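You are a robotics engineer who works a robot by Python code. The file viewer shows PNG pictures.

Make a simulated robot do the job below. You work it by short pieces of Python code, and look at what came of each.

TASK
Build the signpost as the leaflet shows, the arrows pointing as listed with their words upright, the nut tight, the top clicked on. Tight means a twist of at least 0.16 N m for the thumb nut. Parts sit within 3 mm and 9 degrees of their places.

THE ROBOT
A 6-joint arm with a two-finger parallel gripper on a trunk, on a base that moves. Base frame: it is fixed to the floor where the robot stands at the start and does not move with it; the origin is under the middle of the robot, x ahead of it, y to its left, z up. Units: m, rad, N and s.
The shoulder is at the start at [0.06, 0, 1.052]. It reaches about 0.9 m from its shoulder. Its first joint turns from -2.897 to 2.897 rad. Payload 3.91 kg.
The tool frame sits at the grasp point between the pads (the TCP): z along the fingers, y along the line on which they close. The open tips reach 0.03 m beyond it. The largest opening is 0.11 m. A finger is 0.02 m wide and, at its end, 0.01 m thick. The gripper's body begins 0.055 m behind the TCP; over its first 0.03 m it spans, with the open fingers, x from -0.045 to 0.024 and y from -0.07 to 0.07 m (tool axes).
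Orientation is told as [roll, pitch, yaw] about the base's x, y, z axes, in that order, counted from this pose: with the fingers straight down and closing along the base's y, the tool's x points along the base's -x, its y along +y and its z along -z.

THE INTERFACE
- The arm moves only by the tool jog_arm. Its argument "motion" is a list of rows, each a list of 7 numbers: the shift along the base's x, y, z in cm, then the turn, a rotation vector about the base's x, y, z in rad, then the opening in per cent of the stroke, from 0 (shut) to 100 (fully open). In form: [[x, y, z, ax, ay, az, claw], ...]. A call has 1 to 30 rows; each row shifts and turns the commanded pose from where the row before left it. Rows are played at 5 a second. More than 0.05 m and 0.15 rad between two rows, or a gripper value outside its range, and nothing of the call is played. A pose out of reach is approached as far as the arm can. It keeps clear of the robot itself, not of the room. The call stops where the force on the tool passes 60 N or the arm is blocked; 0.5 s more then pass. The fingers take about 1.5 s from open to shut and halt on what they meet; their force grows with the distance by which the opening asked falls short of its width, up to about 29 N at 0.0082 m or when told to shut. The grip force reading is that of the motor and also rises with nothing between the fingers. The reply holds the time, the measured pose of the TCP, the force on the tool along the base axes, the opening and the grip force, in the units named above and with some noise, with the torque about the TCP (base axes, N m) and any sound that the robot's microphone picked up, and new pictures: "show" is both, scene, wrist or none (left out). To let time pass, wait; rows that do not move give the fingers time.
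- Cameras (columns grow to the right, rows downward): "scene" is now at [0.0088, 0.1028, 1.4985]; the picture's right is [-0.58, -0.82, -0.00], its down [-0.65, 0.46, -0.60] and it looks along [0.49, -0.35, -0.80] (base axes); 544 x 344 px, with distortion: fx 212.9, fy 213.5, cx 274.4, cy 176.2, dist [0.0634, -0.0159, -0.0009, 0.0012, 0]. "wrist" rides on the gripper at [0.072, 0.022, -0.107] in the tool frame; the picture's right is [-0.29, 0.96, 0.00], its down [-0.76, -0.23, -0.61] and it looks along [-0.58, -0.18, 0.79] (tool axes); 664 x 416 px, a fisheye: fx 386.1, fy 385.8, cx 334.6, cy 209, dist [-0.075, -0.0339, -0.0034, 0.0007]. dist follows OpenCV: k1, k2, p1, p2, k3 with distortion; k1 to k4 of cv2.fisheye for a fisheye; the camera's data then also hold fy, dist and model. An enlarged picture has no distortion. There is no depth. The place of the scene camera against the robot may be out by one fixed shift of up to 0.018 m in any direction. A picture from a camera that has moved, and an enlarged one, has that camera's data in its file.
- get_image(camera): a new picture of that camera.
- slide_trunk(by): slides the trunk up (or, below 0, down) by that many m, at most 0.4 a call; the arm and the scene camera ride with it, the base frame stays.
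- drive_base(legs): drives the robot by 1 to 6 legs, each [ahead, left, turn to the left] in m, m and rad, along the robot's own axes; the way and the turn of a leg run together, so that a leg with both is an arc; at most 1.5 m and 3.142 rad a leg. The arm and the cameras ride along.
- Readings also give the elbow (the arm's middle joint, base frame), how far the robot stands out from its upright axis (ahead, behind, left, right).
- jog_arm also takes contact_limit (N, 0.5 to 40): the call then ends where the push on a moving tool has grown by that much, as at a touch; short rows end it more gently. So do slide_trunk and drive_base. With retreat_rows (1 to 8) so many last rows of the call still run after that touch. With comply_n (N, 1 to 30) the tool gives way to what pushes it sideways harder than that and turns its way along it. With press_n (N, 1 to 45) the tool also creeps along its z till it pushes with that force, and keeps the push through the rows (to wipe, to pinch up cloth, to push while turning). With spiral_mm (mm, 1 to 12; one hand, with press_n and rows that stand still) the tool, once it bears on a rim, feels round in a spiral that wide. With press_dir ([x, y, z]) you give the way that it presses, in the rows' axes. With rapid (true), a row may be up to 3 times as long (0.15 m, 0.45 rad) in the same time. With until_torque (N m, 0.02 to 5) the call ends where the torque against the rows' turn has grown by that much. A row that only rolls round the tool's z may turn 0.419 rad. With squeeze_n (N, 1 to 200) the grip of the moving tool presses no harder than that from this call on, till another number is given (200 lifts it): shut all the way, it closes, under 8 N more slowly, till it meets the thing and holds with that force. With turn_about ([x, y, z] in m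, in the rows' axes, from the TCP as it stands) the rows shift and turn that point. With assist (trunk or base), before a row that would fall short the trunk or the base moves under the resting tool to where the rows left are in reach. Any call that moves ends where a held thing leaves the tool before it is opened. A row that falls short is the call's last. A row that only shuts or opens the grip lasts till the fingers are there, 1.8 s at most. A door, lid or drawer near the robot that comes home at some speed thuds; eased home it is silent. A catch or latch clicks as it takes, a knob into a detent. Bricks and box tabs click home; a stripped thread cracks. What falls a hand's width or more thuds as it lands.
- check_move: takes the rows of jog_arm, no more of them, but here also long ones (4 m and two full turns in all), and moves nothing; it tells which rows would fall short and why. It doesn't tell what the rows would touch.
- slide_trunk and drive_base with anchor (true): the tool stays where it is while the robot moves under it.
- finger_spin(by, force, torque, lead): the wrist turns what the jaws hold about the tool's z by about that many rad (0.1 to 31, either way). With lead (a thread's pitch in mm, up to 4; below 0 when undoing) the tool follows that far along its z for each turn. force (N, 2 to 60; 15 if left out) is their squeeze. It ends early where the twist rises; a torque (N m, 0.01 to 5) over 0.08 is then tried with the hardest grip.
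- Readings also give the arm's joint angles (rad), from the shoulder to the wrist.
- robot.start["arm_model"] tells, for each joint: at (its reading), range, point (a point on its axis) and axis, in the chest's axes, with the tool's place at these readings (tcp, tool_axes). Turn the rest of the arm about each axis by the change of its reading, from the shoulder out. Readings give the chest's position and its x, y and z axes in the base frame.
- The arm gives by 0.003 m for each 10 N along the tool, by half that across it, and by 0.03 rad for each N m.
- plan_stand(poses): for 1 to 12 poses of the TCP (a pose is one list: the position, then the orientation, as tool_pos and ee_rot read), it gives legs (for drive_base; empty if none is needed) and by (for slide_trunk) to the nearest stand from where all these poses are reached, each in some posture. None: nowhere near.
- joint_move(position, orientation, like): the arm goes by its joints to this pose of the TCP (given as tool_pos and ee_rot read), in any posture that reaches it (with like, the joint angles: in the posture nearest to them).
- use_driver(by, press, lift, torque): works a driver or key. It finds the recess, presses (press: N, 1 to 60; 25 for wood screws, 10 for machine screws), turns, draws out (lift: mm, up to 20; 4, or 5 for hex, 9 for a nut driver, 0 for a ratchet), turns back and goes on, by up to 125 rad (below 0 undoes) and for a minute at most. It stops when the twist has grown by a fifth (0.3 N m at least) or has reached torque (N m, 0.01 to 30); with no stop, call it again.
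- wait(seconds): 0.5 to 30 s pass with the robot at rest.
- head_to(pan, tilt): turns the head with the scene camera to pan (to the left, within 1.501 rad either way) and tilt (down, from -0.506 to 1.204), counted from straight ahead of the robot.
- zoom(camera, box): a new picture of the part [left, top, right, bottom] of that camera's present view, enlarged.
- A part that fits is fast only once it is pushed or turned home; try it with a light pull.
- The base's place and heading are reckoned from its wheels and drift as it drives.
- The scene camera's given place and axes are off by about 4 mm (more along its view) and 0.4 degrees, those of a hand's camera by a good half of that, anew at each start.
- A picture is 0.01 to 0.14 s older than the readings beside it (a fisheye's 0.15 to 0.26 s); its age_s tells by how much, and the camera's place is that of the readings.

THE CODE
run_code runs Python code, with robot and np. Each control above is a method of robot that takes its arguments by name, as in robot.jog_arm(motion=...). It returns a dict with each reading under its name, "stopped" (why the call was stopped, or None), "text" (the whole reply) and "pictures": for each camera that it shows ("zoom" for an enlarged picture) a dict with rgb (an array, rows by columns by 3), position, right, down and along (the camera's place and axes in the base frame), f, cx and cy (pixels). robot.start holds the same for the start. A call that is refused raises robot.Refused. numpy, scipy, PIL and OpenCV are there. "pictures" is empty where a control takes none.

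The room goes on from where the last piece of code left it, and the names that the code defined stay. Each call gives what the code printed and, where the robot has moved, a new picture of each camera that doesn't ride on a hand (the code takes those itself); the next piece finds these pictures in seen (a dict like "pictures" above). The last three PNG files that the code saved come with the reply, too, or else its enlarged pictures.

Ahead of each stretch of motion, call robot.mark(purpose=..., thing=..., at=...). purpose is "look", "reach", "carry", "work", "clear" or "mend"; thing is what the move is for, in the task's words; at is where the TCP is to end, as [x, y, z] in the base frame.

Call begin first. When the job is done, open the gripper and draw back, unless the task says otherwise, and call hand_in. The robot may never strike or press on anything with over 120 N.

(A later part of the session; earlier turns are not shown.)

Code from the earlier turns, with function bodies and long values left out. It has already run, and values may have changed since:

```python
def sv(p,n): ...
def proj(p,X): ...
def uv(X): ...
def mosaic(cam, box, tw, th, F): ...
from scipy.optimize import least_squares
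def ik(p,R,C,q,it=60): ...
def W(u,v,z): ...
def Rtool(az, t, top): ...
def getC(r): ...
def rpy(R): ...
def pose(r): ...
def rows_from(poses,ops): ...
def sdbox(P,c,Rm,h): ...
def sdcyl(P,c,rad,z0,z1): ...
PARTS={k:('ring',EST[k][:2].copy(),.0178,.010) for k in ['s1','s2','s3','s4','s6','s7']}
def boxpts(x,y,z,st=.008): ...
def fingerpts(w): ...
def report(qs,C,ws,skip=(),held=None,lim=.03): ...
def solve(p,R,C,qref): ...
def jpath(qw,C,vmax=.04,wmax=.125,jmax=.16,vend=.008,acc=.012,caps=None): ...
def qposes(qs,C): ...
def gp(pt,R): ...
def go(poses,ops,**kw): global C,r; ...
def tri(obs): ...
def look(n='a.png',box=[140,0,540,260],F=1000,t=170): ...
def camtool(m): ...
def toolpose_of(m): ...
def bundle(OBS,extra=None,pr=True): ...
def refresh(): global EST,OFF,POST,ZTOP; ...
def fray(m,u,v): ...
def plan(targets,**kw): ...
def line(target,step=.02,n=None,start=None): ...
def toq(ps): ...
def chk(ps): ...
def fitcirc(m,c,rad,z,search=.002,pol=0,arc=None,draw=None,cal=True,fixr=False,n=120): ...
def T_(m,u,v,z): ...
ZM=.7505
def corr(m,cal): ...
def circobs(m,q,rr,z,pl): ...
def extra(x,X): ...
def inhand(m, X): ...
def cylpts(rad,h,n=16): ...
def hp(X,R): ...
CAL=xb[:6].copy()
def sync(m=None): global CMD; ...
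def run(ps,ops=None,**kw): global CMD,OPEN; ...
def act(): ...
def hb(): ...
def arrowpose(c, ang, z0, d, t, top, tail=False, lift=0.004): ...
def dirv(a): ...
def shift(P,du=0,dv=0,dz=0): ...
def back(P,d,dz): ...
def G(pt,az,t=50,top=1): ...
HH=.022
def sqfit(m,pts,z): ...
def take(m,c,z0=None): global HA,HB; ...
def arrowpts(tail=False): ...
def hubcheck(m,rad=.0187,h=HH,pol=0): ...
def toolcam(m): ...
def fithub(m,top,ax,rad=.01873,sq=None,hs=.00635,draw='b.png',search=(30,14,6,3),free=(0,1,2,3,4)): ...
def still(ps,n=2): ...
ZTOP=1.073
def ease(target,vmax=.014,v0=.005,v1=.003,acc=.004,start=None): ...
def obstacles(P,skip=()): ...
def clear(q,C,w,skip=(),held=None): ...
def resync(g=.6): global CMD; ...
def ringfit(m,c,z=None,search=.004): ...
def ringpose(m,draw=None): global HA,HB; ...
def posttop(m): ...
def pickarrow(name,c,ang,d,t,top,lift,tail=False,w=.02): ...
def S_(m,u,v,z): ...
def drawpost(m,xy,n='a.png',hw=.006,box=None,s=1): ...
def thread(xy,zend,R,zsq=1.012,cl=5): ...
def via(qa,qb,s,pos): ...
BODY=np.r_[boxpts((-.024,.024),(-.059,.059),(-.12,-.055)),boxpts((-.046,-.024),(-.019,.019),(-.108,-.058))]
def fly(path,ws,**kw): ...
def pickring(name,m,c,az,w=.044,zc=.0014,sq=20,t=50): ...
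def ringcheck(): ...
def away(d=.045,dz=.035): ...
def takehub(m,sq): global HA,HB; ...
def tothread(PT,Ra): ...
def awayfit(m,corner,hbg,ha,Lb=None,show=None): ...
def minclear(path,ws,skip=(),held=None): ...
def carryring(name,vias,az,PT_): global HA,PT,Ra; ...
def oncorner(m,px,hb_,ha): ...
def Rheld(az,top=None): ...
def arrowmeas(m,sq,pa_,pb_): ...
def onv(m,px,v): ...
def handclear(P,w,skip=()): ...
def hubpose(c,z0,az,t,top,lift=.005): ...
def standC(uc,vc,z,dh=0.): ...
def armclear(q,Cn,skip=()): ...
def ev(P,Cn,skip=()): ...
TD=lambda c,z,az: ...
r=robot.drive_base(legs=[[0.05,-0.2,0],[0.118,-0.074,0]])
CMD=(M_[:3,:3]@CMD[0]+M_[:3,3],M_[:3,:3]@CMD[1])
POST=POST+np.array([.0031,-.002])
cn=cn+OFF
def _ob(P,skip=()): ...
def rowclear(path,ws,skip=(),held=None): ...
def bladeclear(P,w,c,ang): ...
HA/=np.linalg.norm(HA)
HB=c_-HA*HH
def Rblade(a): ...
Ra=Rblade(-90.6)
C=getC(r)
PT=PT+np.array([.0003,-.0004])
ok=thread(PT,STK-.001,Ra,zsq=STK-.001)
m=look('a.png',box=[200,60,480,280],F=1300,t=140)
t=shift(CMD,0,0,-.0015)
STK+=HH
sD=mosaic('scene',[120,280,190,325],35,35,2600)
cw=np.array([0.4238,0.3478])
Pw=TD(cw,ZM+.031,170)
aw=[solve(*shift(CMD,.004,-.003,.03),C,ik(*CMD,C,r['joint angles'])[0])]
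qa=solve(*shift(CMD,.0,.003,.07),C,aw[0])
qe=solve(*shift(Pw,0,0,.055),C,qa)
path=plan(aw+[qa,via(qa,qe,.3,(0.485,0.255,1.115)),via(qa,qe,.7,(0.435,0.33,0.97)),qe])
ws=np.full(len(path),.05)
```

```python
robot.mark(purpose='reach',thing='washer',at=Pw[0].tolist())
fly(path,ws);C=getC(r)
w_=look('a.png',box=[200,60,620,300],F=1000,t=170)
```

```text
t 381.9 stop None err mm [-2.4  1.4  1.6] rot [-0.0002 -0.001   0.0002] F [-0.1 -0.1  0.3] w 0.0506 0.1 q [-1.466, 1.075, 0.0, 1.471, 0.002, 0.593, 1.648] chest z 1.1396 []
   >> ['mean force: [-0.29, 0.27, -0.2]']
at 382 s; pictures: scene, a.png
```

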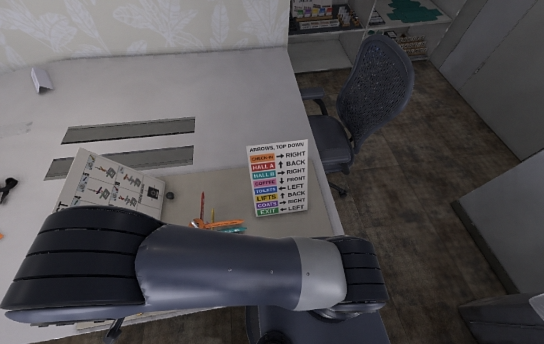

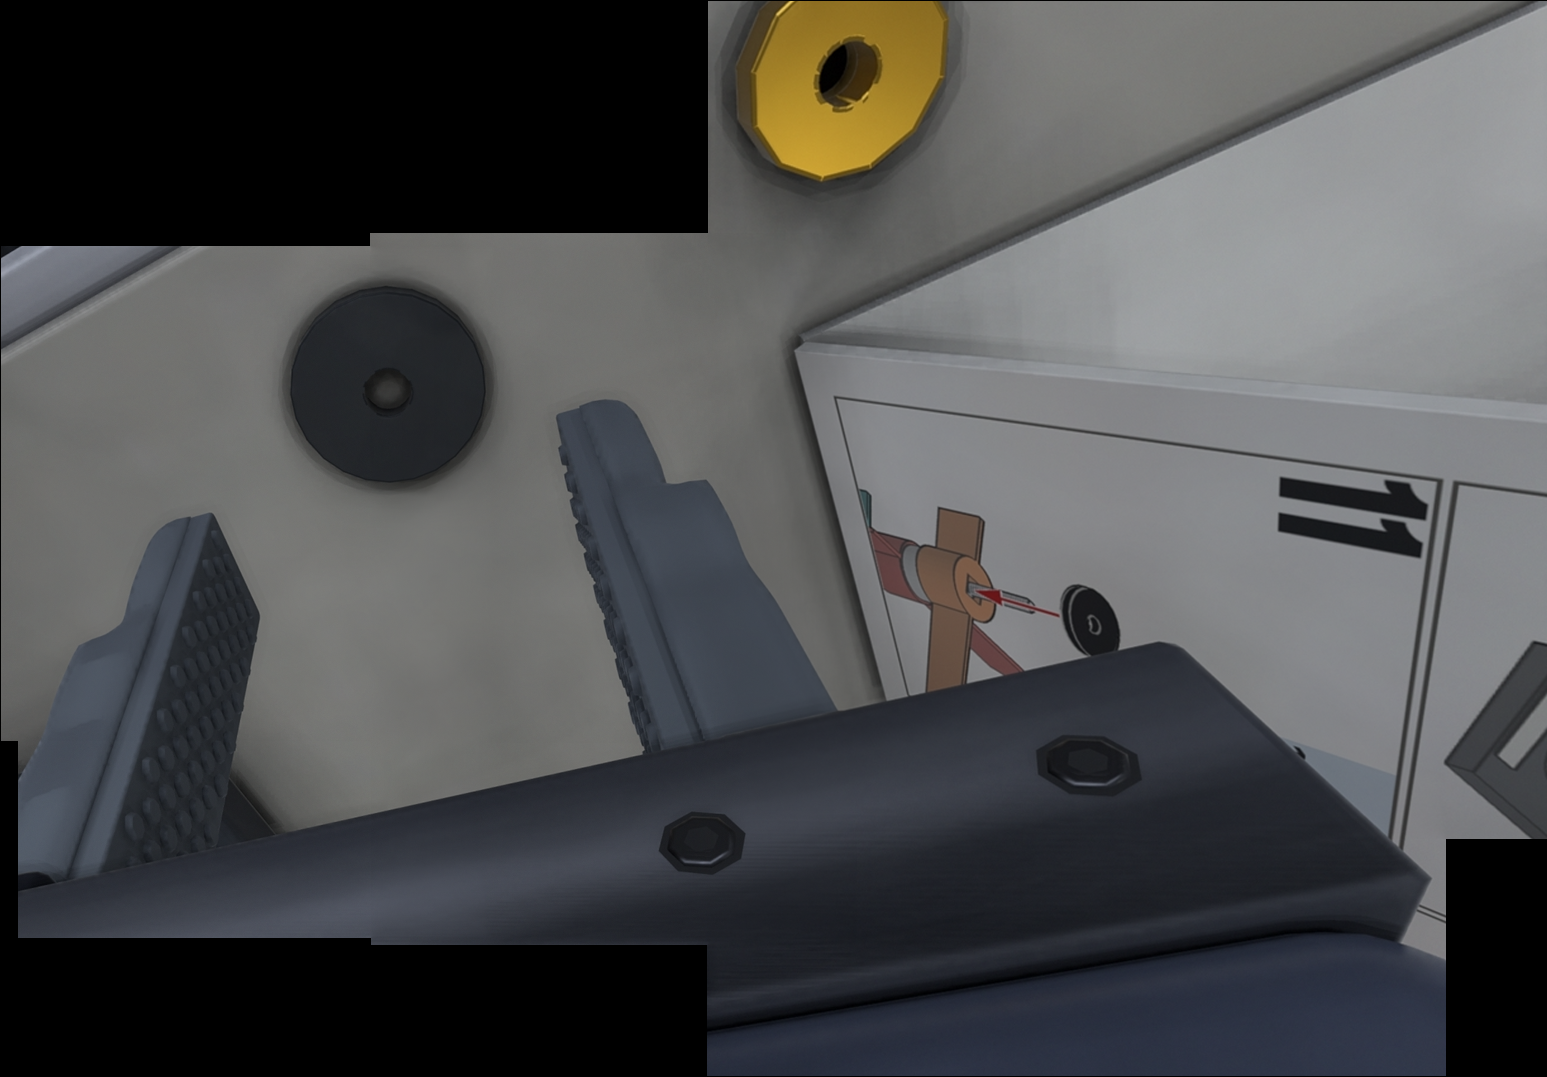

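```python
wnut=w_
c0=T_(w_,388,391,ZM+.003)[:2];print(c0)
print(fitcirc(w_,c0,.0195,ZM+.003,search=.002,pol=1),fitcirc(w_,c0,.0045,ZM+.003,search=.0012,pol=0))
V_=[(822,180),(776,166),(754,127),(754,73),(777,20),(872,167),(916,128),(944,77),(947,27)]
for z_ in (.010,.012):
    pts_=np.array([T_(w_,*p,ZM+z_)[:2] for p in V_]);so=least_squares(lambda x:np.linalg.norm(pts_-x[:2],axis=1)-x[2],[.408,.437,.016]);cc=so.x
    an_=np.degrees(np.arctan2(*(pts_-cc[:2]).T[::-1]));print(z_,cc.round(4),(an_%30).round(1),T_(w_,848,74,ZM+z_).round(4))
print('leaflet corner',T_(w_,796,349,ZM+.004),T_(w_,803,337,ZM+.003),T_(w_,1540,5,ZM+.003))
mw=look('b.png',box=[290,60,390,150],F=3000,t=100)
```

```text
[0.42149487 0.34696568]
(array([0.42141159, 0.34722505]), np.float64(0.019345861050754316), np.float64(0.725)) (array([0.42089831, 0.34715352]), np.float64(0.004070069538388889), np.float64(0.75))
0.01 [0.407  0.4352 0.0148] [ 2.  29.5  0.8  1.1  3.1  3.3  4.1  2.7 28.8] [0.4067 0.4352 0.7605]
0.012 [0.4064 0.4346 0.0147] [ 2.  29.5  0.8  1.1  3.1  3.3  4.1  2.7 28.8] [0.4061 0.4346 0.7625]
leaflet corner [0.44897875 0.41908707 0.7545    ] [0.44781114 0.42100341 0.7535    ] [0.44869681 0.53630681 0.7535    ]
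at 382 s; pictures: b.png
```

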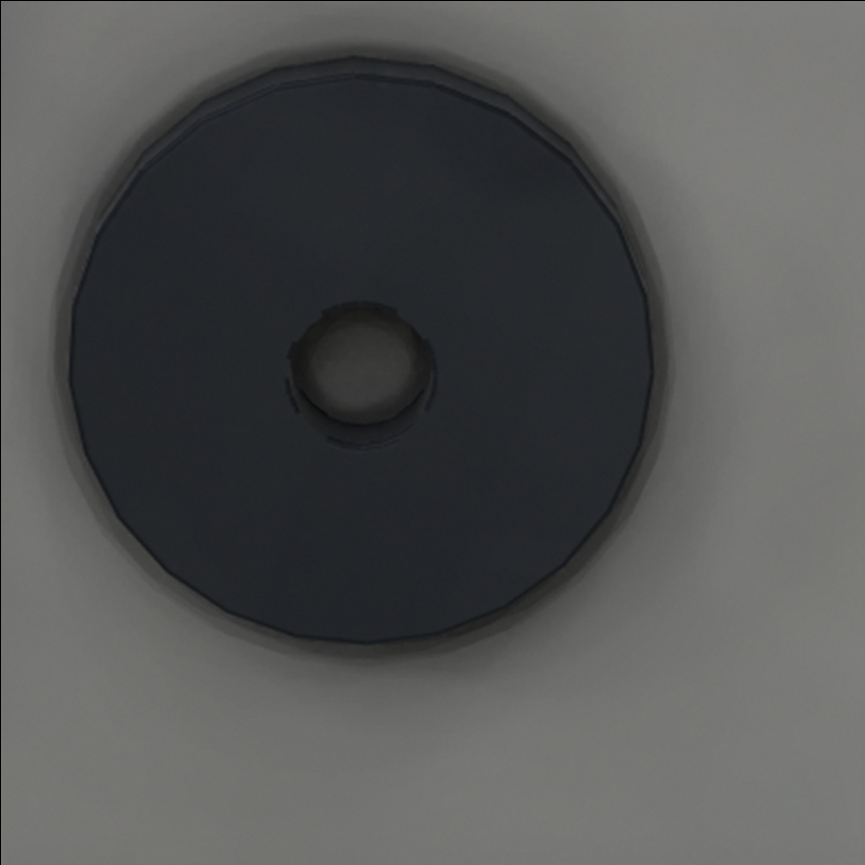

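```python
cw=T_(mw,361,360,ZM+.004)[:2];print(cw,T_(mw,361,375,ZM+.004))
cw=T_(mw,361,372,ZM+.004)[:2]
PARTS['nut']=('ring',np.array([0.4068,0.435]),.0155,.011)
resync(.6)
Pw=TD(cw,ZM+.029,170)
ps=ease(shift(Pw,0,0,.007),vmax=.014,v0=.008,v1=.004);ps+=line(Pw,.0014,start=ps[-1])[1:]
run(ps,.05,contact_limit=2)
p,R=act();print(uv(p),uv(CMD[0]))
m=look('a.png',box=[230,110,450,270],F=1600,t=110)
```

```text
[0.42040333 0.34740085] [0.42128105 0.34694747 0.7545    ]
t 385.9 stop stopped in row 11: the force on the tool changed by as much as was asked; the commanded pose now lies on the row's line, as far along as the tool got err mm [-1.7 -1.   1.1] rot [-0.0034 -0.0075 -0.0018] F [-0.3  0.3  0. ] w 0.0506 0.0 q [-1.473, 1.213, 0.0, 1.422, -0.016, 0.506, 1.669] chest z 1.1395 []
   >> ["stopped in row 11: the force on the tool changed by as much as was asked; the commanded pose now lies on the row's line, as far along as the tool got"]
[0.4216 0.3458 0.7807] [0.4211 0.347  0.7807]
at 386 s; pictures: scene, a.png
```

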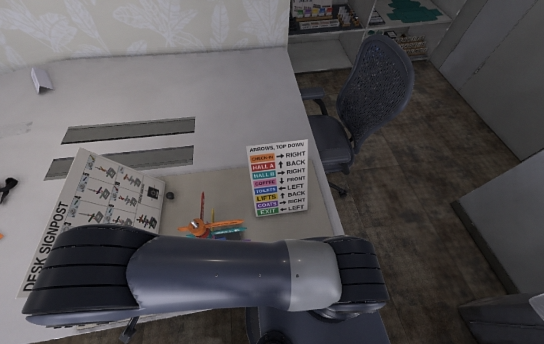

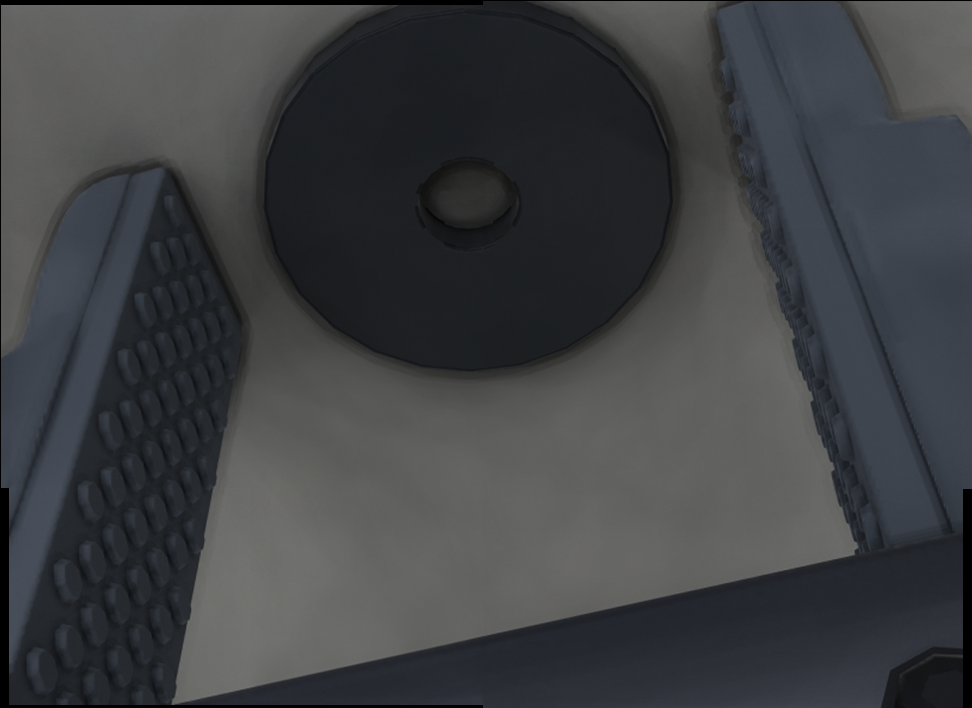

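```python
t=shift(CMD,0,.0008,.0005)
run([CMD,t,t,t],[.05,0,0],squeeze_n=20)
m=look('a.png',box=[260,80,420,220],F=2000,t=90);print(uv(act()[0]))
```

```text
t 387.7 stop None err mm [-0.2 -0.8  0.3] rot [-0.0015 -0.0028 -0.0038] F [ 0.1 -0.3 -0.7] w 0.0346 17.2 q [-1.471, 1.213, 0.0, 1.421, -0.007, 0.508, 1.66] chest z 1.1395 []
   >> ['mean force: [-0.14, -0.19, -0.05]']
[0.4221 0.3473 0.7823]
at 388 s; pictures: scene, a.png
```

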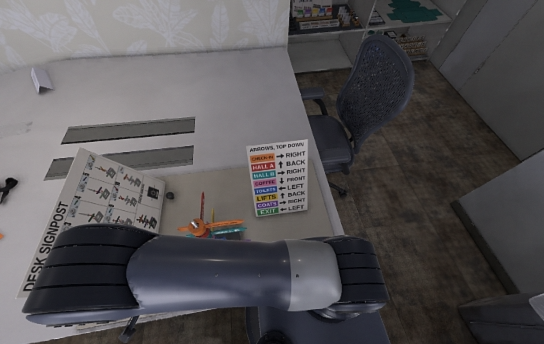

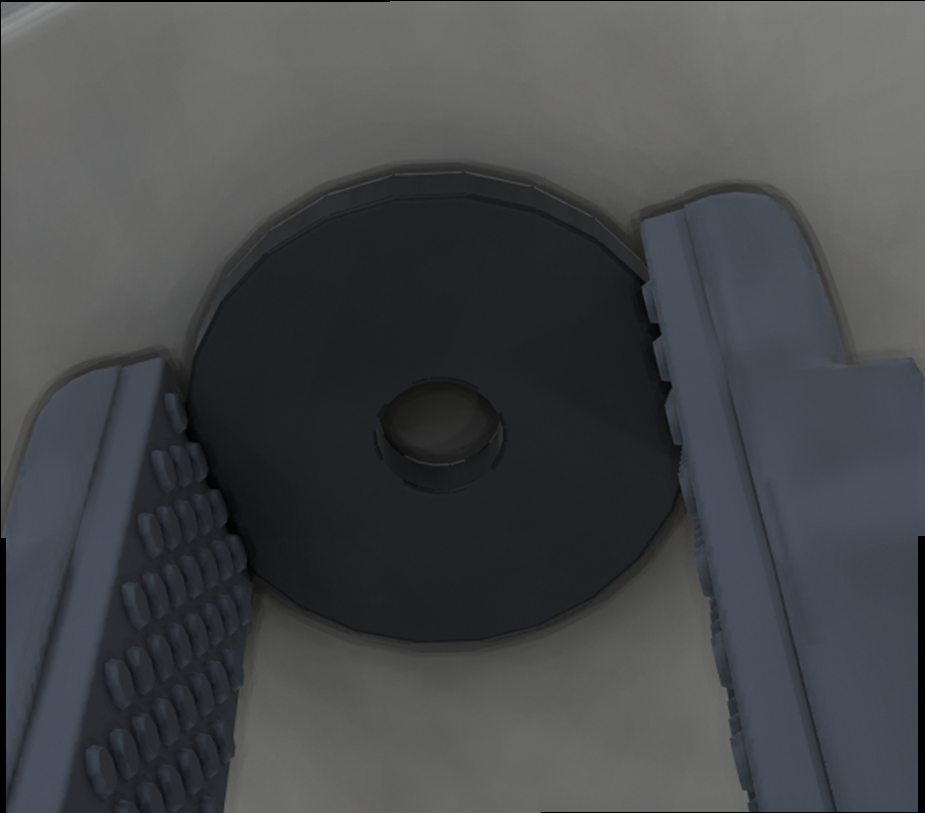

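```python
HWS=.004
c1=T_(m,440,433,ZM+HWS)[:2];print(c1,fitcirc(m,c1,.0192,ZM+HWS,search=.001,pol=1,arc=[(-60,40)],fixr=True))
take(m,c1,ZM);del PARTS['washer'];mwash=m
HA=np.array([0,0,-1.]);held=cylpts(.0193,HWS)
PT=np.array([0.5428,0.1903]);Ra=Rtool(270,0,1)
tg=[shift(CMD,0,0,.04),hp((0.44,0.32,0.95),Rtool(195,0,1)),hp((0.49,0.25,1.085),Rtool(235,0,1)),hp((PT[0]-.012,PT[1]+.013,ZTOP+.022),Rtool(266,0,1)),hp((*PT,ZTOP+.006),Ra)]
path=plan(tg,vmax=.036,acc=.007,vend=.004)
rowclear(path,.035,held=held,skip=('mat',))
```

```text
[0.42305452 0.34733965] (array([0.42292155, 0.34735149]), 0.0192, np.float64(1.0))
in hand [-0.0009  0.0002  0.0318] [-2.1e-03 -6.0e-04 -1.0e+00]
['finger-nut 42', 'finger-nut 42', 'finger-nut 44', 'finger-nut 54', 'finger-leaflet 74', 'body-blue 77', 'body-pink 88', 'body-orange 83', 'body-orange 70', 'body-orange 62', 'finger-orange 69', 'finger-orange 59', 'finger-orange 49', 'finger-orange 47', 'finger-post 40', 'finger-post 34', 'finger-post 31', 'held-post 29', 'held-post 25', 'held-post 20', 'held-post 12', 'finger-post 11']
at 388 s; pictures: none, as the robot has not moved
```

```python
robot.mark(purpose='carry',thing='washer onto the post',at=hp((*PT,STK),Ra)[0].tolist())
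fly(path,0.0);C=getC(r);hb()
m=look('a.png',box=[260,80,420,220],F=2000,t=90)
```

```text
t 392.4 stop None err mm [ 0.5 -0.4 -0.5] rot [-0.001  -0.005  -0.0031] F [-0.8 -0.4 -0.8] w 0.0346 17.5 q [-1.07, 0.264, 0.0, 1.789, -0.003, 1.086, -0.489] chest z 1.139 []
   >> ['mean force: [0.17, -0.19, -0.01]']
held bottom [0.542  0.191  1.0797] tilt [-0.0033  0.0009] cmd [0.5428 0.1903 1.079 ]
at 392 s; pictures: scene, a.png
```

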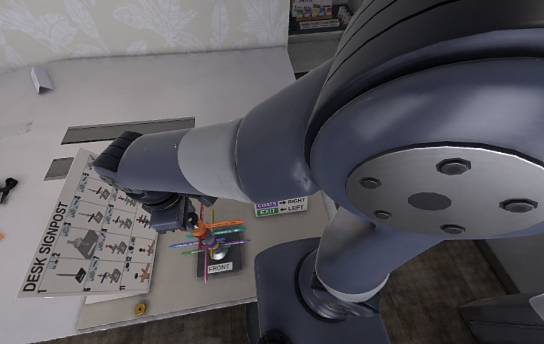

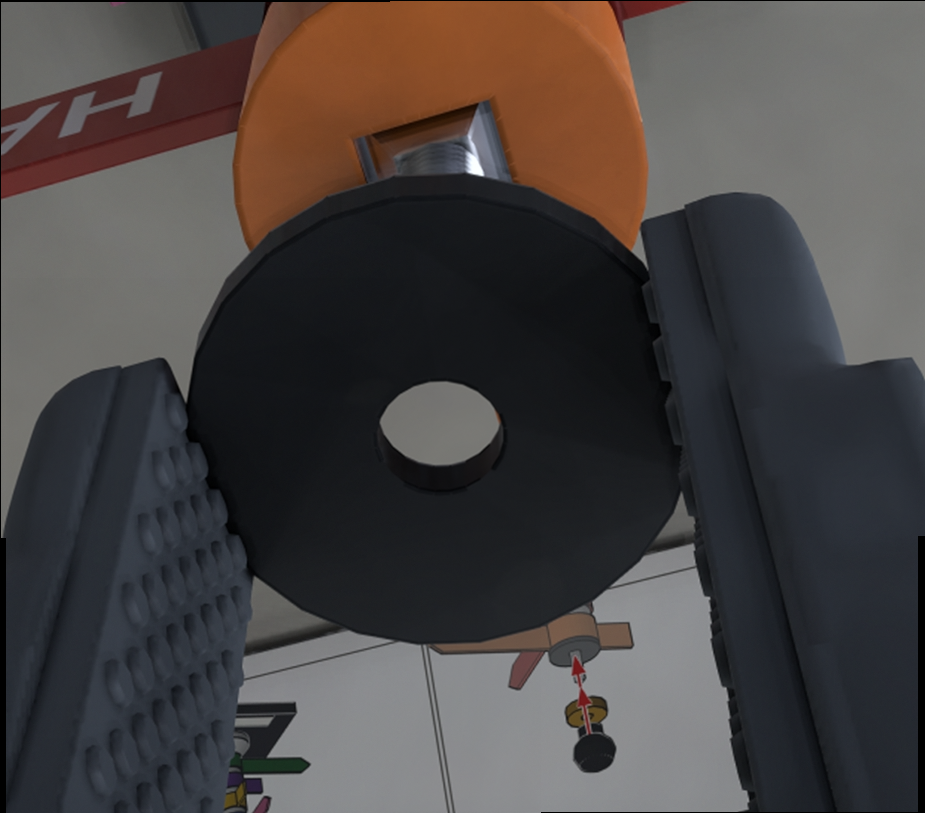

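```python
m2_=look('b.png',box=[260,40,420,220],F=2000,t=90)
for z_ in (1.041,1.043,1.045):
    a=T_(m,354,138,z_);b=T_(m,494,98,z_);print(z_,a.round(4),b.round(4),np.linalg.norm(a-b).round(4),fitcirc(m2_,POST,.0187,z_,search=.003,pol=0,arc=[(-200,-150),(-130,-50),(-30,20)]))
mc=corr(m,CAL)
print([proj(mc,W(*POST,z_)).round() for z_ in (1.043,1.06,1.07,1.073)])
p,R=toolpose_of(m);print(proj(mc,p+R@HB),proj(mc,p+R@(HB+HA*HWS)))
```

```text
1.041 [0.5472 0.1831 1.041 ] [0.5343 0.1833 1.041 ] 0.013 (array([0.54117116, 0.18945396]), np.float64(0.018836242782177832), np.float64(0.8166666666666667))
1.043 [0.5469 0.1823 1.043 ] [0.5341 0.1826 1.043 ] 0.0128 (array([0.54094281, 0.18865917]), np.float64(0.01861862449471213), np.float64(0.8166666666666667))
1.045 [0.5466 0.1816 1.045 ] [0.534  0.1819 1.045 ] 0.0127 (array([0.54071569, 0.18786944]), np.float64(0.018403511683341887), np.float64(0.8166666666666667))
[array([426., 206.]), array([426., 288.]), array([427., 343.]), array([427., 360.])]
[439.43351413 406.97145838] [440.06399401 432.89366966]
at 392 s; pictures: b.png
```

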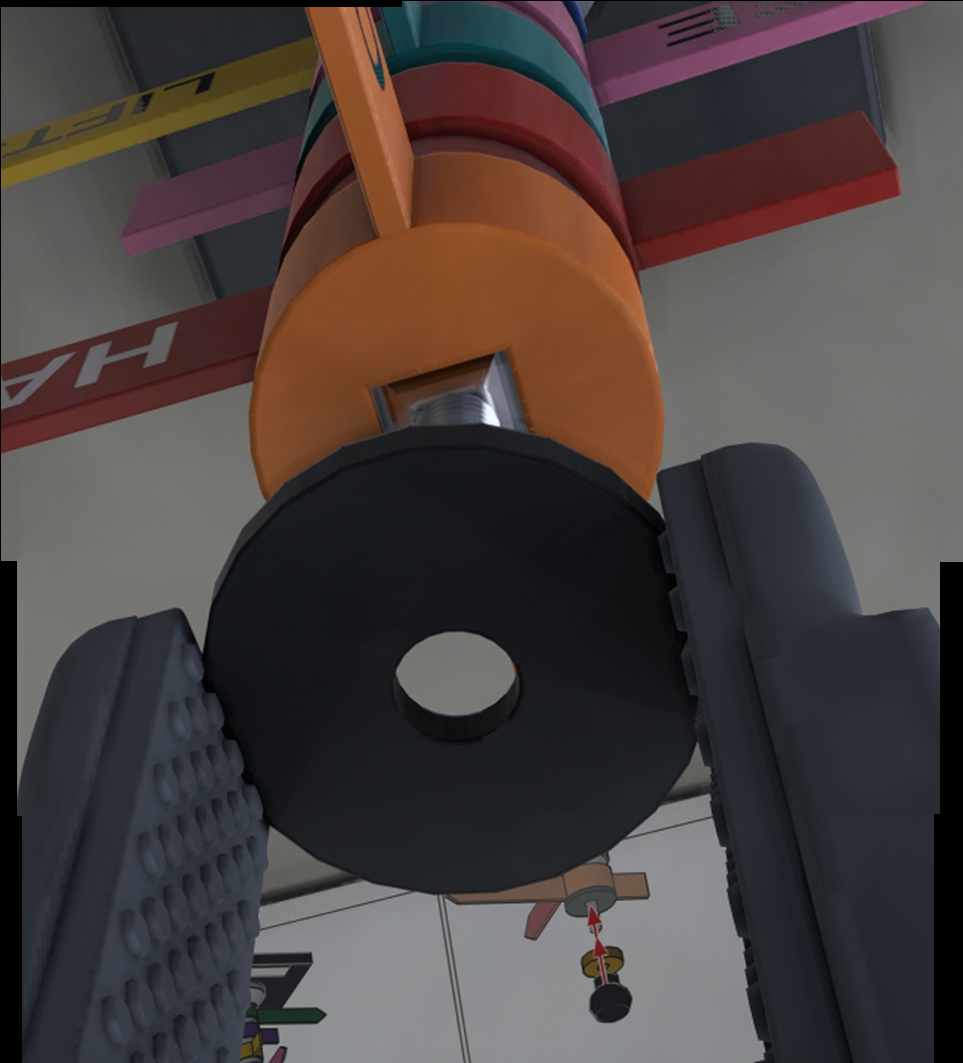

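```python
PT=np.array([0.5419,0.1885])
run(still(line(hp((*PT,ZTOP-.0005),Ra),.002)),0.0,contact_limit=1.5);hb()
m=look('a.png',box=[260,80,420,220],F=2000,t=90)
```

```text
t 393.8 stop None err mm [-0.3  2.2  0.6] rot [-0.001  -0.005  -0.0031] F [-0.3  0.1  0.5] w 0.0346 17.2 q [-1.073, 0.271, 0.0, 1.805, -0.003, 1.063, -0.485] chest z 1.139 []
   >> ['mean force: [-0.06, 0.39, -0.17]']
held bottom [0.5415 0.189  1.0718] tilt [-0.0037  0.0014] cmd [0.5419 0.1885 1.0725]
at 394 s; pictures: scene, a.png
```

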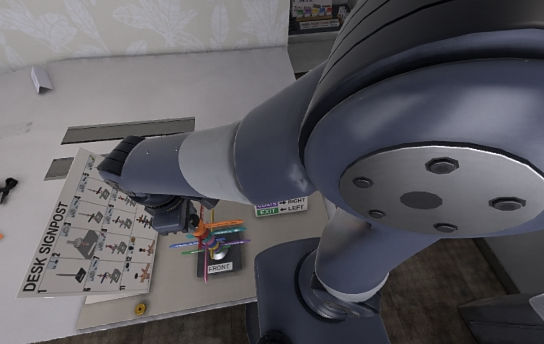

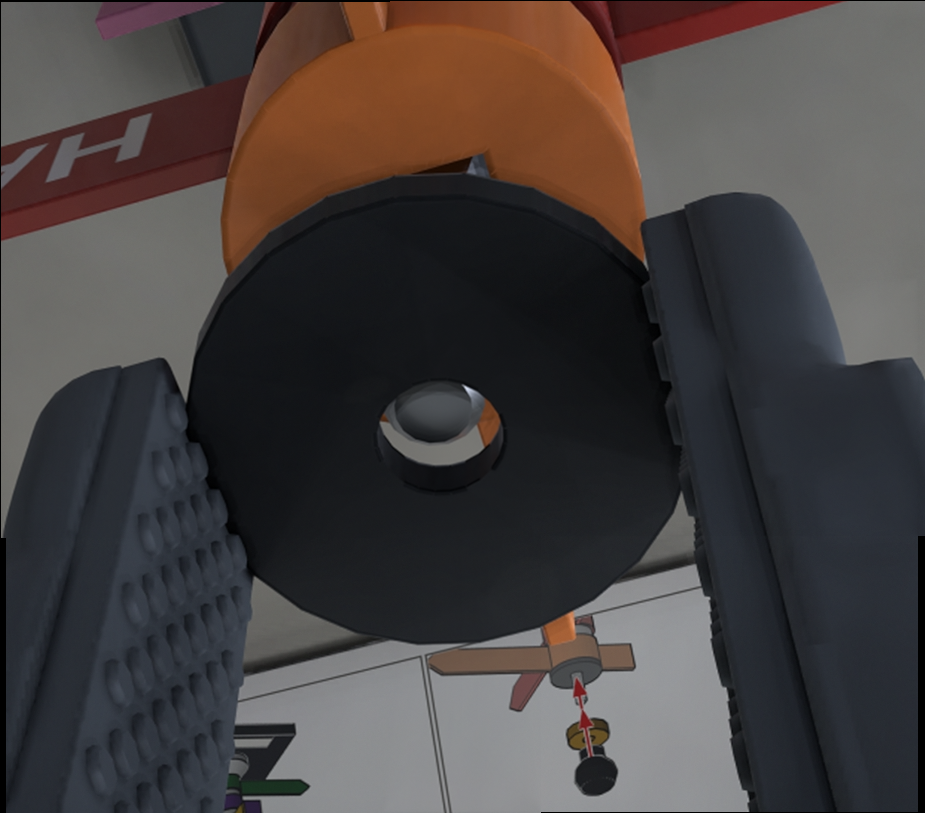

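```python
print(T_(m,434,409,1.072))
PT=np.array([0.5421,0.1885])
ps=ease(hp((*PT,1.0435),Ra),vmax=.005,v0=.002,v1=.002,acc=.0012)
run(ps,0.0,contact_limit=2.5);hb()
m=look('a.png',box=[260,80,420,220],F=2000,t=90)
```

```text
[0.54196074 0.18894918 1.072     ]
t 395.2 stop stopped in row 4: the force on the tool changed by as much as was asked; the commanded pose now lies on the row's line, as far along as the tool got err mm [-2.3  0.1 21.6] rot [ 0.004  -0.005  -0.0041] F [-0.4 -0.2  0.8] w 0.0346 17.2 q [-1.072, 0.281, 0.0, 1.819, -0.003, 1.037, -0.487] chest z 1.139 []
   >> ["stopped in row 4: the force on the tool changed by as much as was asked; the commanded pose now lies on the row's line, as far along as the tool got"]
held bottom [0.5423 0.1892 1.0664] tilt [-0.0048 -0.0027] cmd [0.5419 0.1885 1.0664]
at 395 s; pictures: scene, a.png
```

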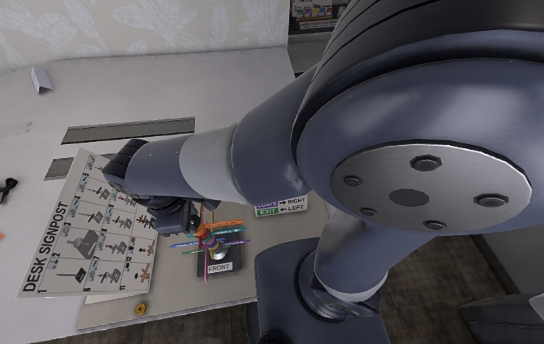

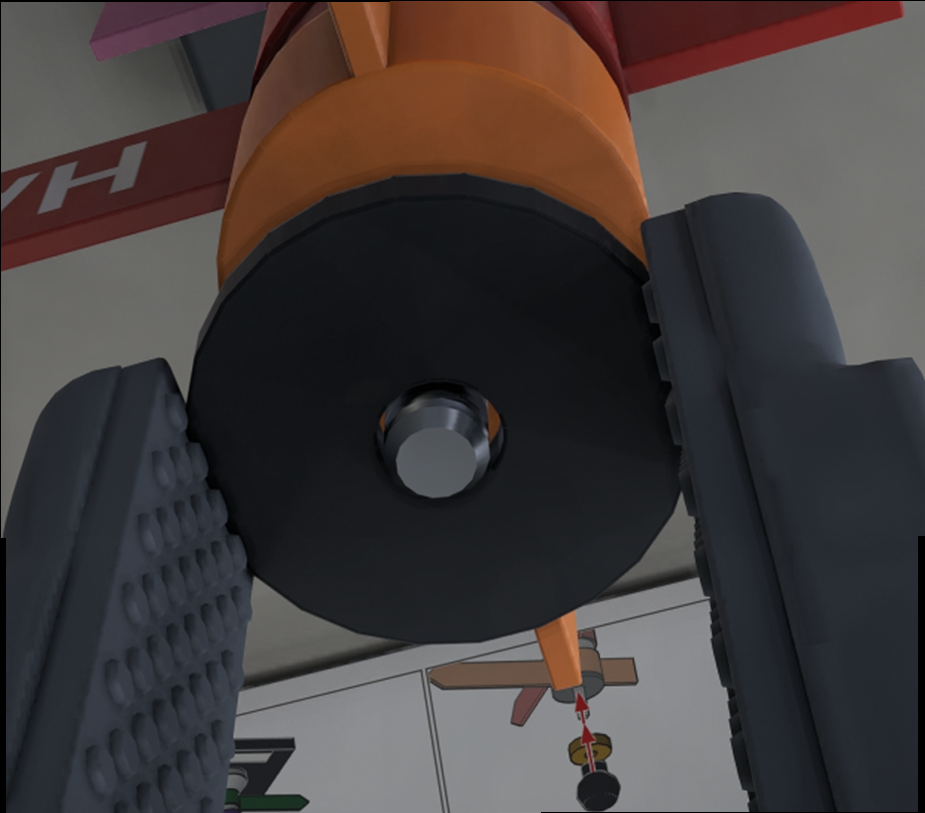

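```python
ps=ease(hp((*PT,1.043),Ra),vmax=.007,v0=.003,v1=.002,acc=.002)
run(ps,0.0,comply_n=2);hb()
m=look('a.png',box=[260,80,420,220],F=2000,t=90)
```

```text
t 396.5 stop None err mm [-1.2  0.1 -1.4] rot [0.006  0.     0.0019] F [0.2 0.2 0.1] w 0.0346 17.1 q [-1.068, 0.323, 0.0, 1.85, 0.002, 0.962, -0.497] chest z 1.139 []
held bottom [0.5413 0.188  1.042 ] tilt [ 0.0012 -0.0036] cmd [0.5421 0.1885 1.043 ]
at 396 s; pictures: scene, a.png
```

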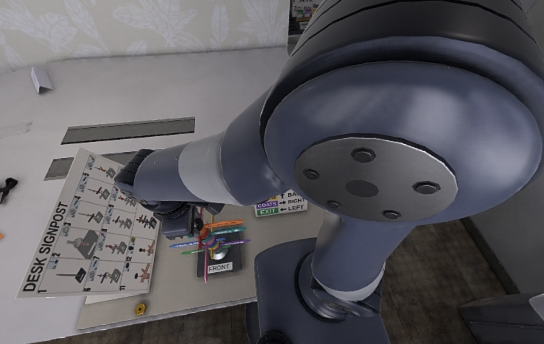

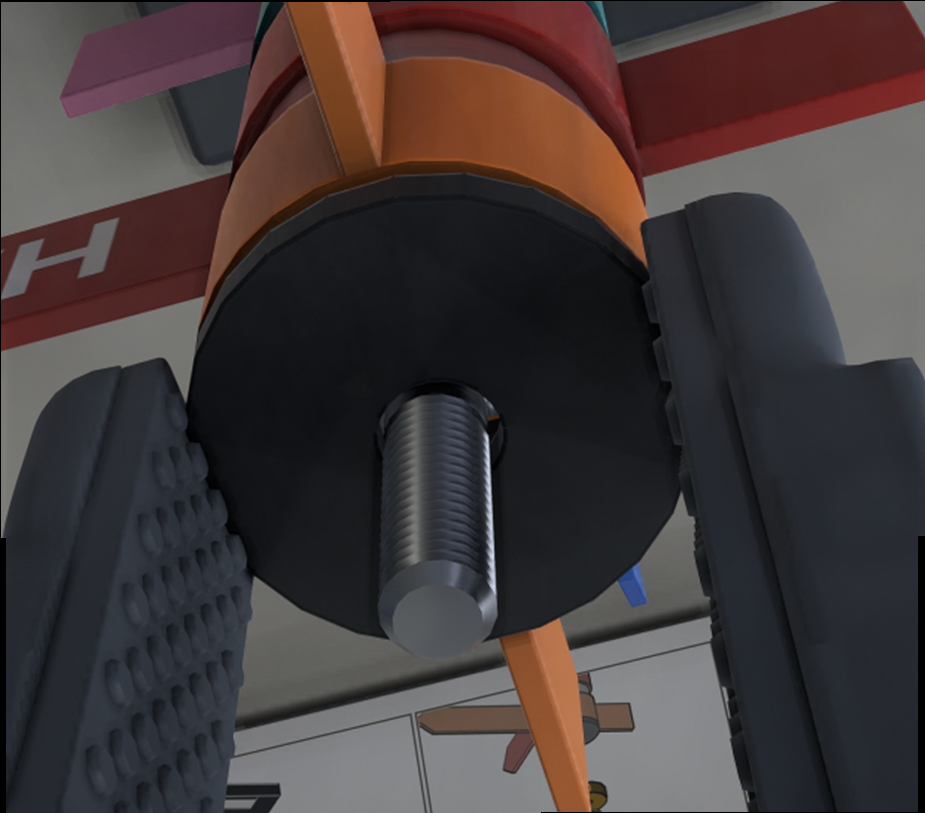

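```python
print('post top',T_(m,439,621,1.072),fitcirc(m,T_(m,439,621,1.072)[:2],.003,1.072,search=.0005,pol=0))
robot.mark(purpose='clear',thing='washer',at=CMD[0].tolist())
resync(.6);t=shift(CMD,0,0,-.0015);run([CMD,t,t],[0,.048])
STK=1.0455;PARTS['stack']=('stack',POST,.0195,STK)
print(BODY.shape)
xs,ys,zs=np.linspace(-.046,.024,8),np.linspace(-.062,.062,13),np.linspace(-.12,-.055,7)
BODY=np.array([[x,y,z] for x in xs for y in ys for z in zs if (x in (xs[0],xs[-1]))+(y in (ys[0],ys[-1]))+(z in (zs[0],zs[-1]))>=2 or (z==zs[-1] and abs(y)>.02)]);print(BODY.shape)
cn=np.array([0.4068,0.435])
for az in (346.5,360,376.5,406.5):
    Pn=TD(cn,ZM+.032,az);print(az,ev(Pn,C),handclear(Pn,.042,('nut','mat')),handclear(shift(Pn,0,0,.05),.042,('nut','mat')))
m=look('a.png',box=[260,80,420,220],F=2000,t=90)
```

```text
post top [0.54139507 0.18693228 1.072     ] (array([0.54150377, 0.18695681]), np.float64(0.0028882352466400385), np.float64(0.9166666666666666))
t 397.4 stop None err mm [-1.5  0.1 -0.5] rot [ 0.0018 -0.0007  0.0008] F [0.2 0.2 0.6] w 0.0476 0.0 q [-1.07, 0.328, 0.0, 1.852, 0.002, 0.958, -0.497] chest z 1.139 []
(752, 3)
(144, 3)
346.5 [-1.51, 1.33, 1.06, -0.0, 0.75, -1.39] wristj-leaflet 49 (np.float64(0.0020895093513897123), 'body-leaflet') (np.float64(0.005399183873982246), 'body-leaflet')
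360 [-1.51, 1.33, 1.06, -0.0, 0.75, -1.62] wristj-leaflet 49 (np.float64(0.015900000000000053), 'body-leaflet') (np.float64(0.015900000000000053), 'body-leaflet')
376.5 [-1.51, 1.33, 1.06, -0.0, 0.75, -1.91] wristj-leaflet 49 (np.float64(0.023155545850618717), 'body-leaflet') (np.float64(0.03108428111647823), 'body-leaflet')
406.5 [-1.51, 1.33, 1.06, -0.0, 0.75, -2.44] wristj-leaflet 49 (np.float64(-0.0006118155568982063), 'cam-leaflet') (np.float64(0.02397094498546921), 'finger-leaflet')
at 397 s; pictures: scene, a.png
```

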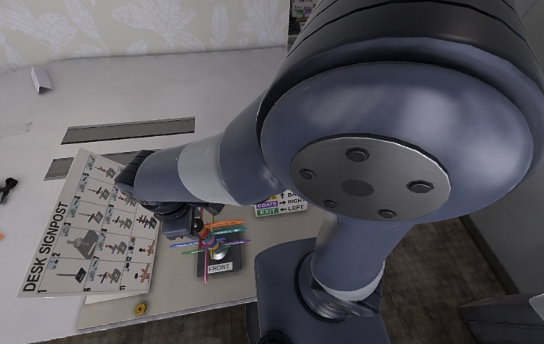

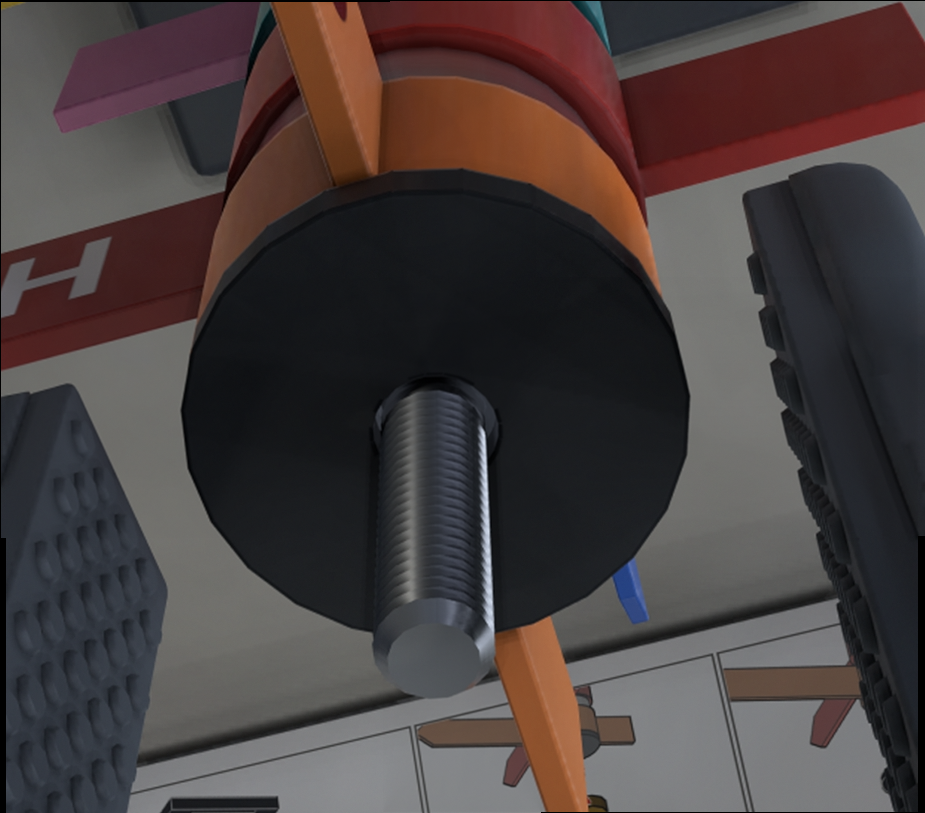

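```python
Pn=TD(cn,ZM+.032,376.5)
qn0=ik(*CMD,C,r['joint angles'])[0]
q1_=solve(*shift(CMD,0,0,.03),C,qn0);q2_=solve(shift(CMD,-.012,.012,.06)[0],Rtool(280,0,1),C,q1_)
qe=solve(*shift(Pn,-.002,-.003,.055),C,np.array([-1.51,1.2,0,1.1,0,.8,-1.9]))
path=plan([q1_,q2_,via(q2_,qe,.4,(0.46,0.31,1.10)),via(q2_,qe,.8,(0.408,0.415,0.95)),qe],wmax=.14,jmax=.17)
ws=np.interp(np.arange(len(path)),[0,5,12],[.048,.048,.042])
rowclear(path,ws);print(np.round(path[::3],2))
if minclear(path[4:],ws[4:])>.02:
    robot.mark(purpose='reach',thing='thumb nut',at=Pn[0].tolist())
    fly(path,ws);C=getC(r)
    w_=look('a.png',box=[260,40,440,200],F=1800,t=100)
```

```text
['finger-orange 3', 'finger-stack 10', 'finger-post 14', 'finger-post 25', 'finger-post 39', 'finger-post 54', 'finger-orange 68', 'finger-orange 78', 'finger-orange 96', 'finger-orange 113', 'cam-post 125', 'cam-orange 125', 'finger-leaflet 116', 'finger-leaflet 87', 'finger-leaflet 61', 'finger-leaflet 43', 'body-leaflet 35', 'body-leaflet 34', 'body-leaflet 34']
[[-1.07  0.32  0.    1.85  0.    0.96 -0.5 ]
 [-1.1   0.24  0.    1.76  0.    1.15 -0.6 ]
 [-1.25  0.32  0.    1.63 -0.    1.15 -0.84]
 [-1.39  0.52  0.    1.49 -0.    1.13 -1.09]
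 [-1.48  0.78  0.    1.33 -0.    1.03 -1.39]
 [-1.51  1.05  0.    1.2  -0.    0.9  -1.71]
 [-1.51  1.2   0.    1.13 -0.    0.8  -1.91]]
t 402.3 stop None err mm [-0.9 -1.  -0.8] rot [0.0019 0.0006 0.0011] F [ 0.4 -0.3  0.4] w 0.0419 0.0 q [-1.511, 1.204, 0.0, 1.134, 0.002, 0.798, -1.913] chest z 1.1392 []
   >> ['mean force: [0.23, -0.17, 0.19]']
at 402 s; pictures: scene, a.png
```

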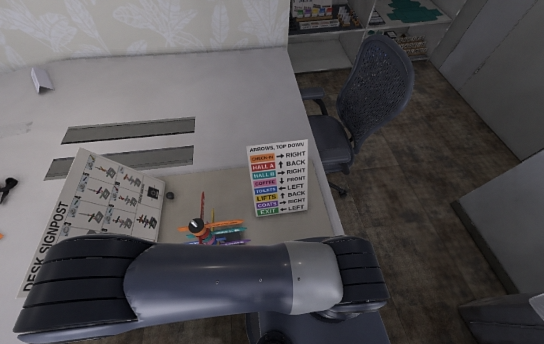

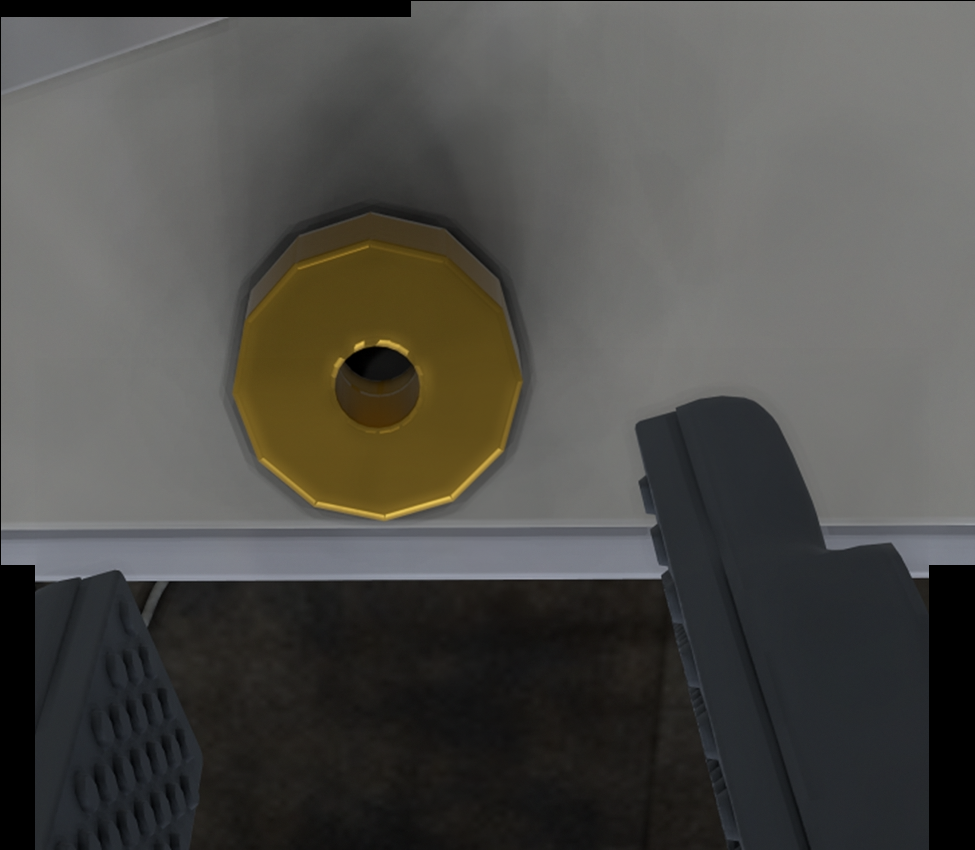

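```python
V_=[(371,241),(446,257),(502,308),(522,381),(504,451),(454,500),(386,520),(315,505),(259,460),(233,392),(246,321),(296,266)]
B_=[(372,212),(447,229),(499,279),(299,236)]
pb=np.array([T_(w_,*p,ZM)[:2] for p in B_])
for z_ in (.008,.009,.010,.011):
    pts_=np.array([T_(w_,*p,ZM+z_)[:2] for p in V_]);cc=pts_.mean(0)
    an_=np.degrees(np.arctan2(*(pts_-cc).T[::-1]));print(z_,cc.round(4),np.linalg.norm(pts_-cc,axis=1).mean().round(4),(((an_+15)%30)-15).mean().round(1),((pts_[[0,1,2,11]]-pb).mean(0)*1000).round(2))
print(np.linalg.norm(T_(w_,335,388,ZM+.01)-T_(w_,420,388,ZM+.01)))
```

```text
0.008 [0.404  0.4325] 0.0152 2.0 [-0.32  0.12]
0.009 [0.4044 0.4325] 0.0151 2.0 [0.01 0.12]
0.01 [0.4048 0.4325] 0.015 2.0 [0.35 0.13]
0.011 [0.4052 0.4325] 0.015 2.0 [0.69 0.13]
0.008830971966118768
at 402 s; pictures: none, as the robot has not moved
```

```python
HN=.009;cn=np.array([0.4044,0.4325]);resync(.6)
Pn=TD(cn,ZM+.0323,377)
ps=ease(shift(Pn,0,0,.012),vmax=.014,v0=.008,v1=.005);ps+=line(Pn,.003,start=ps[-1])[1:]
report(toq(ps),C,.042,skip=('nut','mat'),lim=.03)
run(ps,.042,contact_limit=3)
if not r['stopped']:
    run([CMD]*4,[.042,0,0],squeeze_n=20)
m=look('a.png',box=[260,80,420,220],F=2000,t=90);print(uv(act()[0]))
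```

```text
rows 10 q6 min 0.74 q5 -0.00..0.00 q7 -1.92..-1.91 | finger-leaflet 26@10, body-leaflet 26@10
t 405.4 stop None err mm [-0.2  1.3 -0.9] rot [-0.0006  0.0019  0.0004] F [-0.1  0.1  0.3] w 0.0419 0.0 q [-1.513, 1.33, 0.0, 1.065, 0.002, 0.745, -1.918] chest z 1.1392 []
t 406.9 stop None err mm [ 0.1  1.4 -0.5] rot [-0.0015  0.0016  0.0004] F [-0.   0.1  2.5] w 0.0279 16.0 q [-1.513, 1.33, 0.0, 1.063, 0.0, 0.749, -1.918] chest z 1.1393 []
   >> ['mean force: [-0.24, 0.0, 1.27]']
[0.4047 0.4336 0.783 ]
at 407 s; pictures: scene, a.png
```

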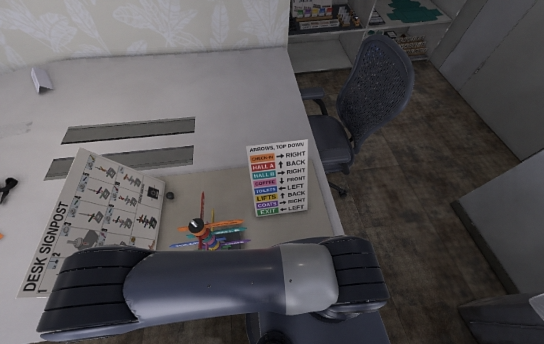

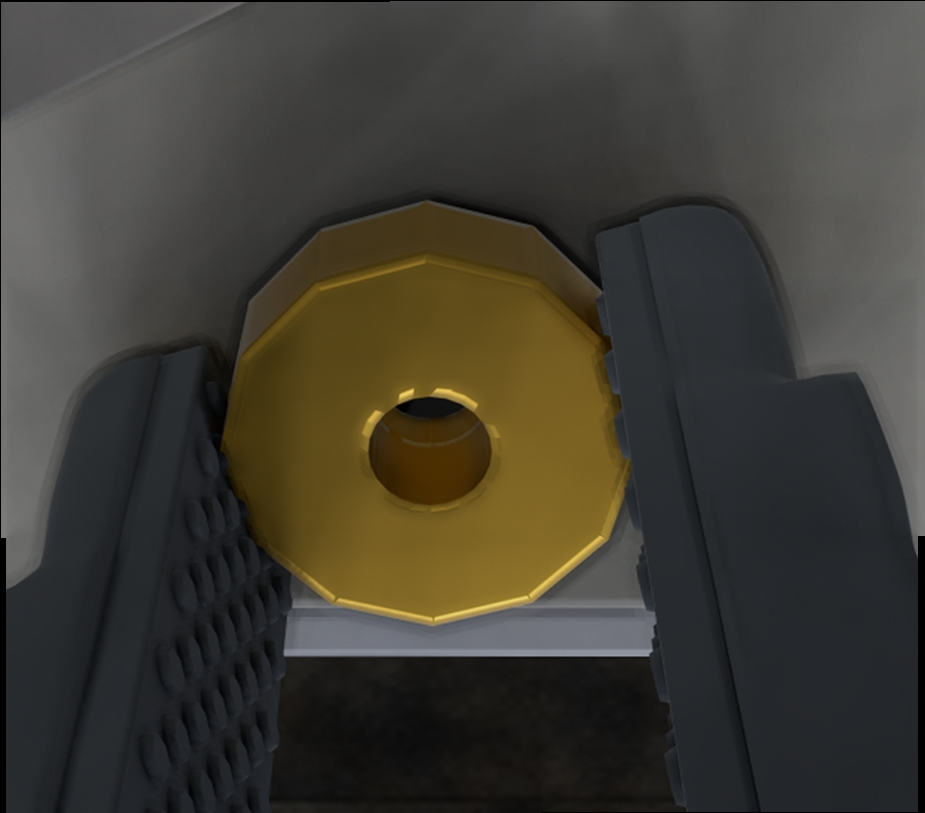

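```python
c1=T_(m,430,449,ZM+HN)[:2]
pts_=np.array([T_(m,*p,ZM+HN)[:2] for p in [(428,254),(433,625),(317,284),(533,602),(538,279),(333,603)]]);print(c1,pts_.mean(0),np.linalg.norm(pts_-pts_.mean(0),axis=1).round(4))
take(m,pts_.mean(0),ZM);del PARTS['nut'];mnut=m
HA=np.array([0,0,-1.]);held=cylpts(.015,HN)
PT=np.array([0.5415,0.1885]);Ra=Rtool(377,0,1)
tg=[shift(CMD,0,-.002,.04),hp((0.412,0.405,0.93),Rtool(377,0,1)),hp((0.475,0.285,1.085),Rtool(377,0,1)),hp((PT[0]-.01,PT[1]+.014,ZTOP+.024),Ra),hp((*PT,ZTOP+.008),Ra)]
path=plan(tg,vmax=.036,acc=.007,vend=.004)
rowclear(path,.029,held=held,skip=('mat',));print(path[-1].round(2))
if minclear(path[:-3],.029,held=held,skip=('mat',))>.02:
    robot.mark(purpose='carry',thing='thumb nut onto the thread',at=hp((*PT,ZTOP-.003),Ra)[0].tolist())
    fly(path,0.0);C=getC(r);hb()
    m=look('a.png',box=[260,30,420,220],F=2000,t=90)
```

```text
[0.40501784 0.43385298] [0.4048452  0.43381691] [0.0153 0.0153 0.0152 0.0154 0.0153 0.0152]
in hand [ 0.0002 -0.0003  0.0325] [ 2.0e-04  2.4e-03 -1.0e+00]
['finger-leaflet 26', 'finger-leaflet 27', 'held-leaflet 27', 'held-leaflet 28', 'held-leaflet 34', 'finger-leaflet 44', 'finger-leaflet 58', 'finger-leaflet 78', 'finger-leaflet 102', 'body-orange 123', 'body-orange 115', 'body-orange 113', 'finger-orange 93', 'finger-orange 75', 'finger-post 62', 'finger-post 42', 'held-post 32', 'held-post 22', 'held-post 13', 'held-post 9']
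[-1.07  0.25  0.    1.79  0.    1.09 -2.37]
t 411.2 stop None err mm [ 0.2  1.5 -1.7] rot [-0.004   0.0029 -0.0006] F [-0.3  0.4 -0.3] w 0.0279 16.6 q [-1.072, 0.265, 0.0, 1.784, 0.002, 1.096, -2.361] chest z 1.1386 []
   >> ['mean force: [0.09, -0.27, -0.68]']
held bottom [0.5415 0.1895 1.0801] tilt [0.0029 0.0037] cmd [0.5415 0.1885 1.081 ]
at 411 s; pictures: scene, a.png
```

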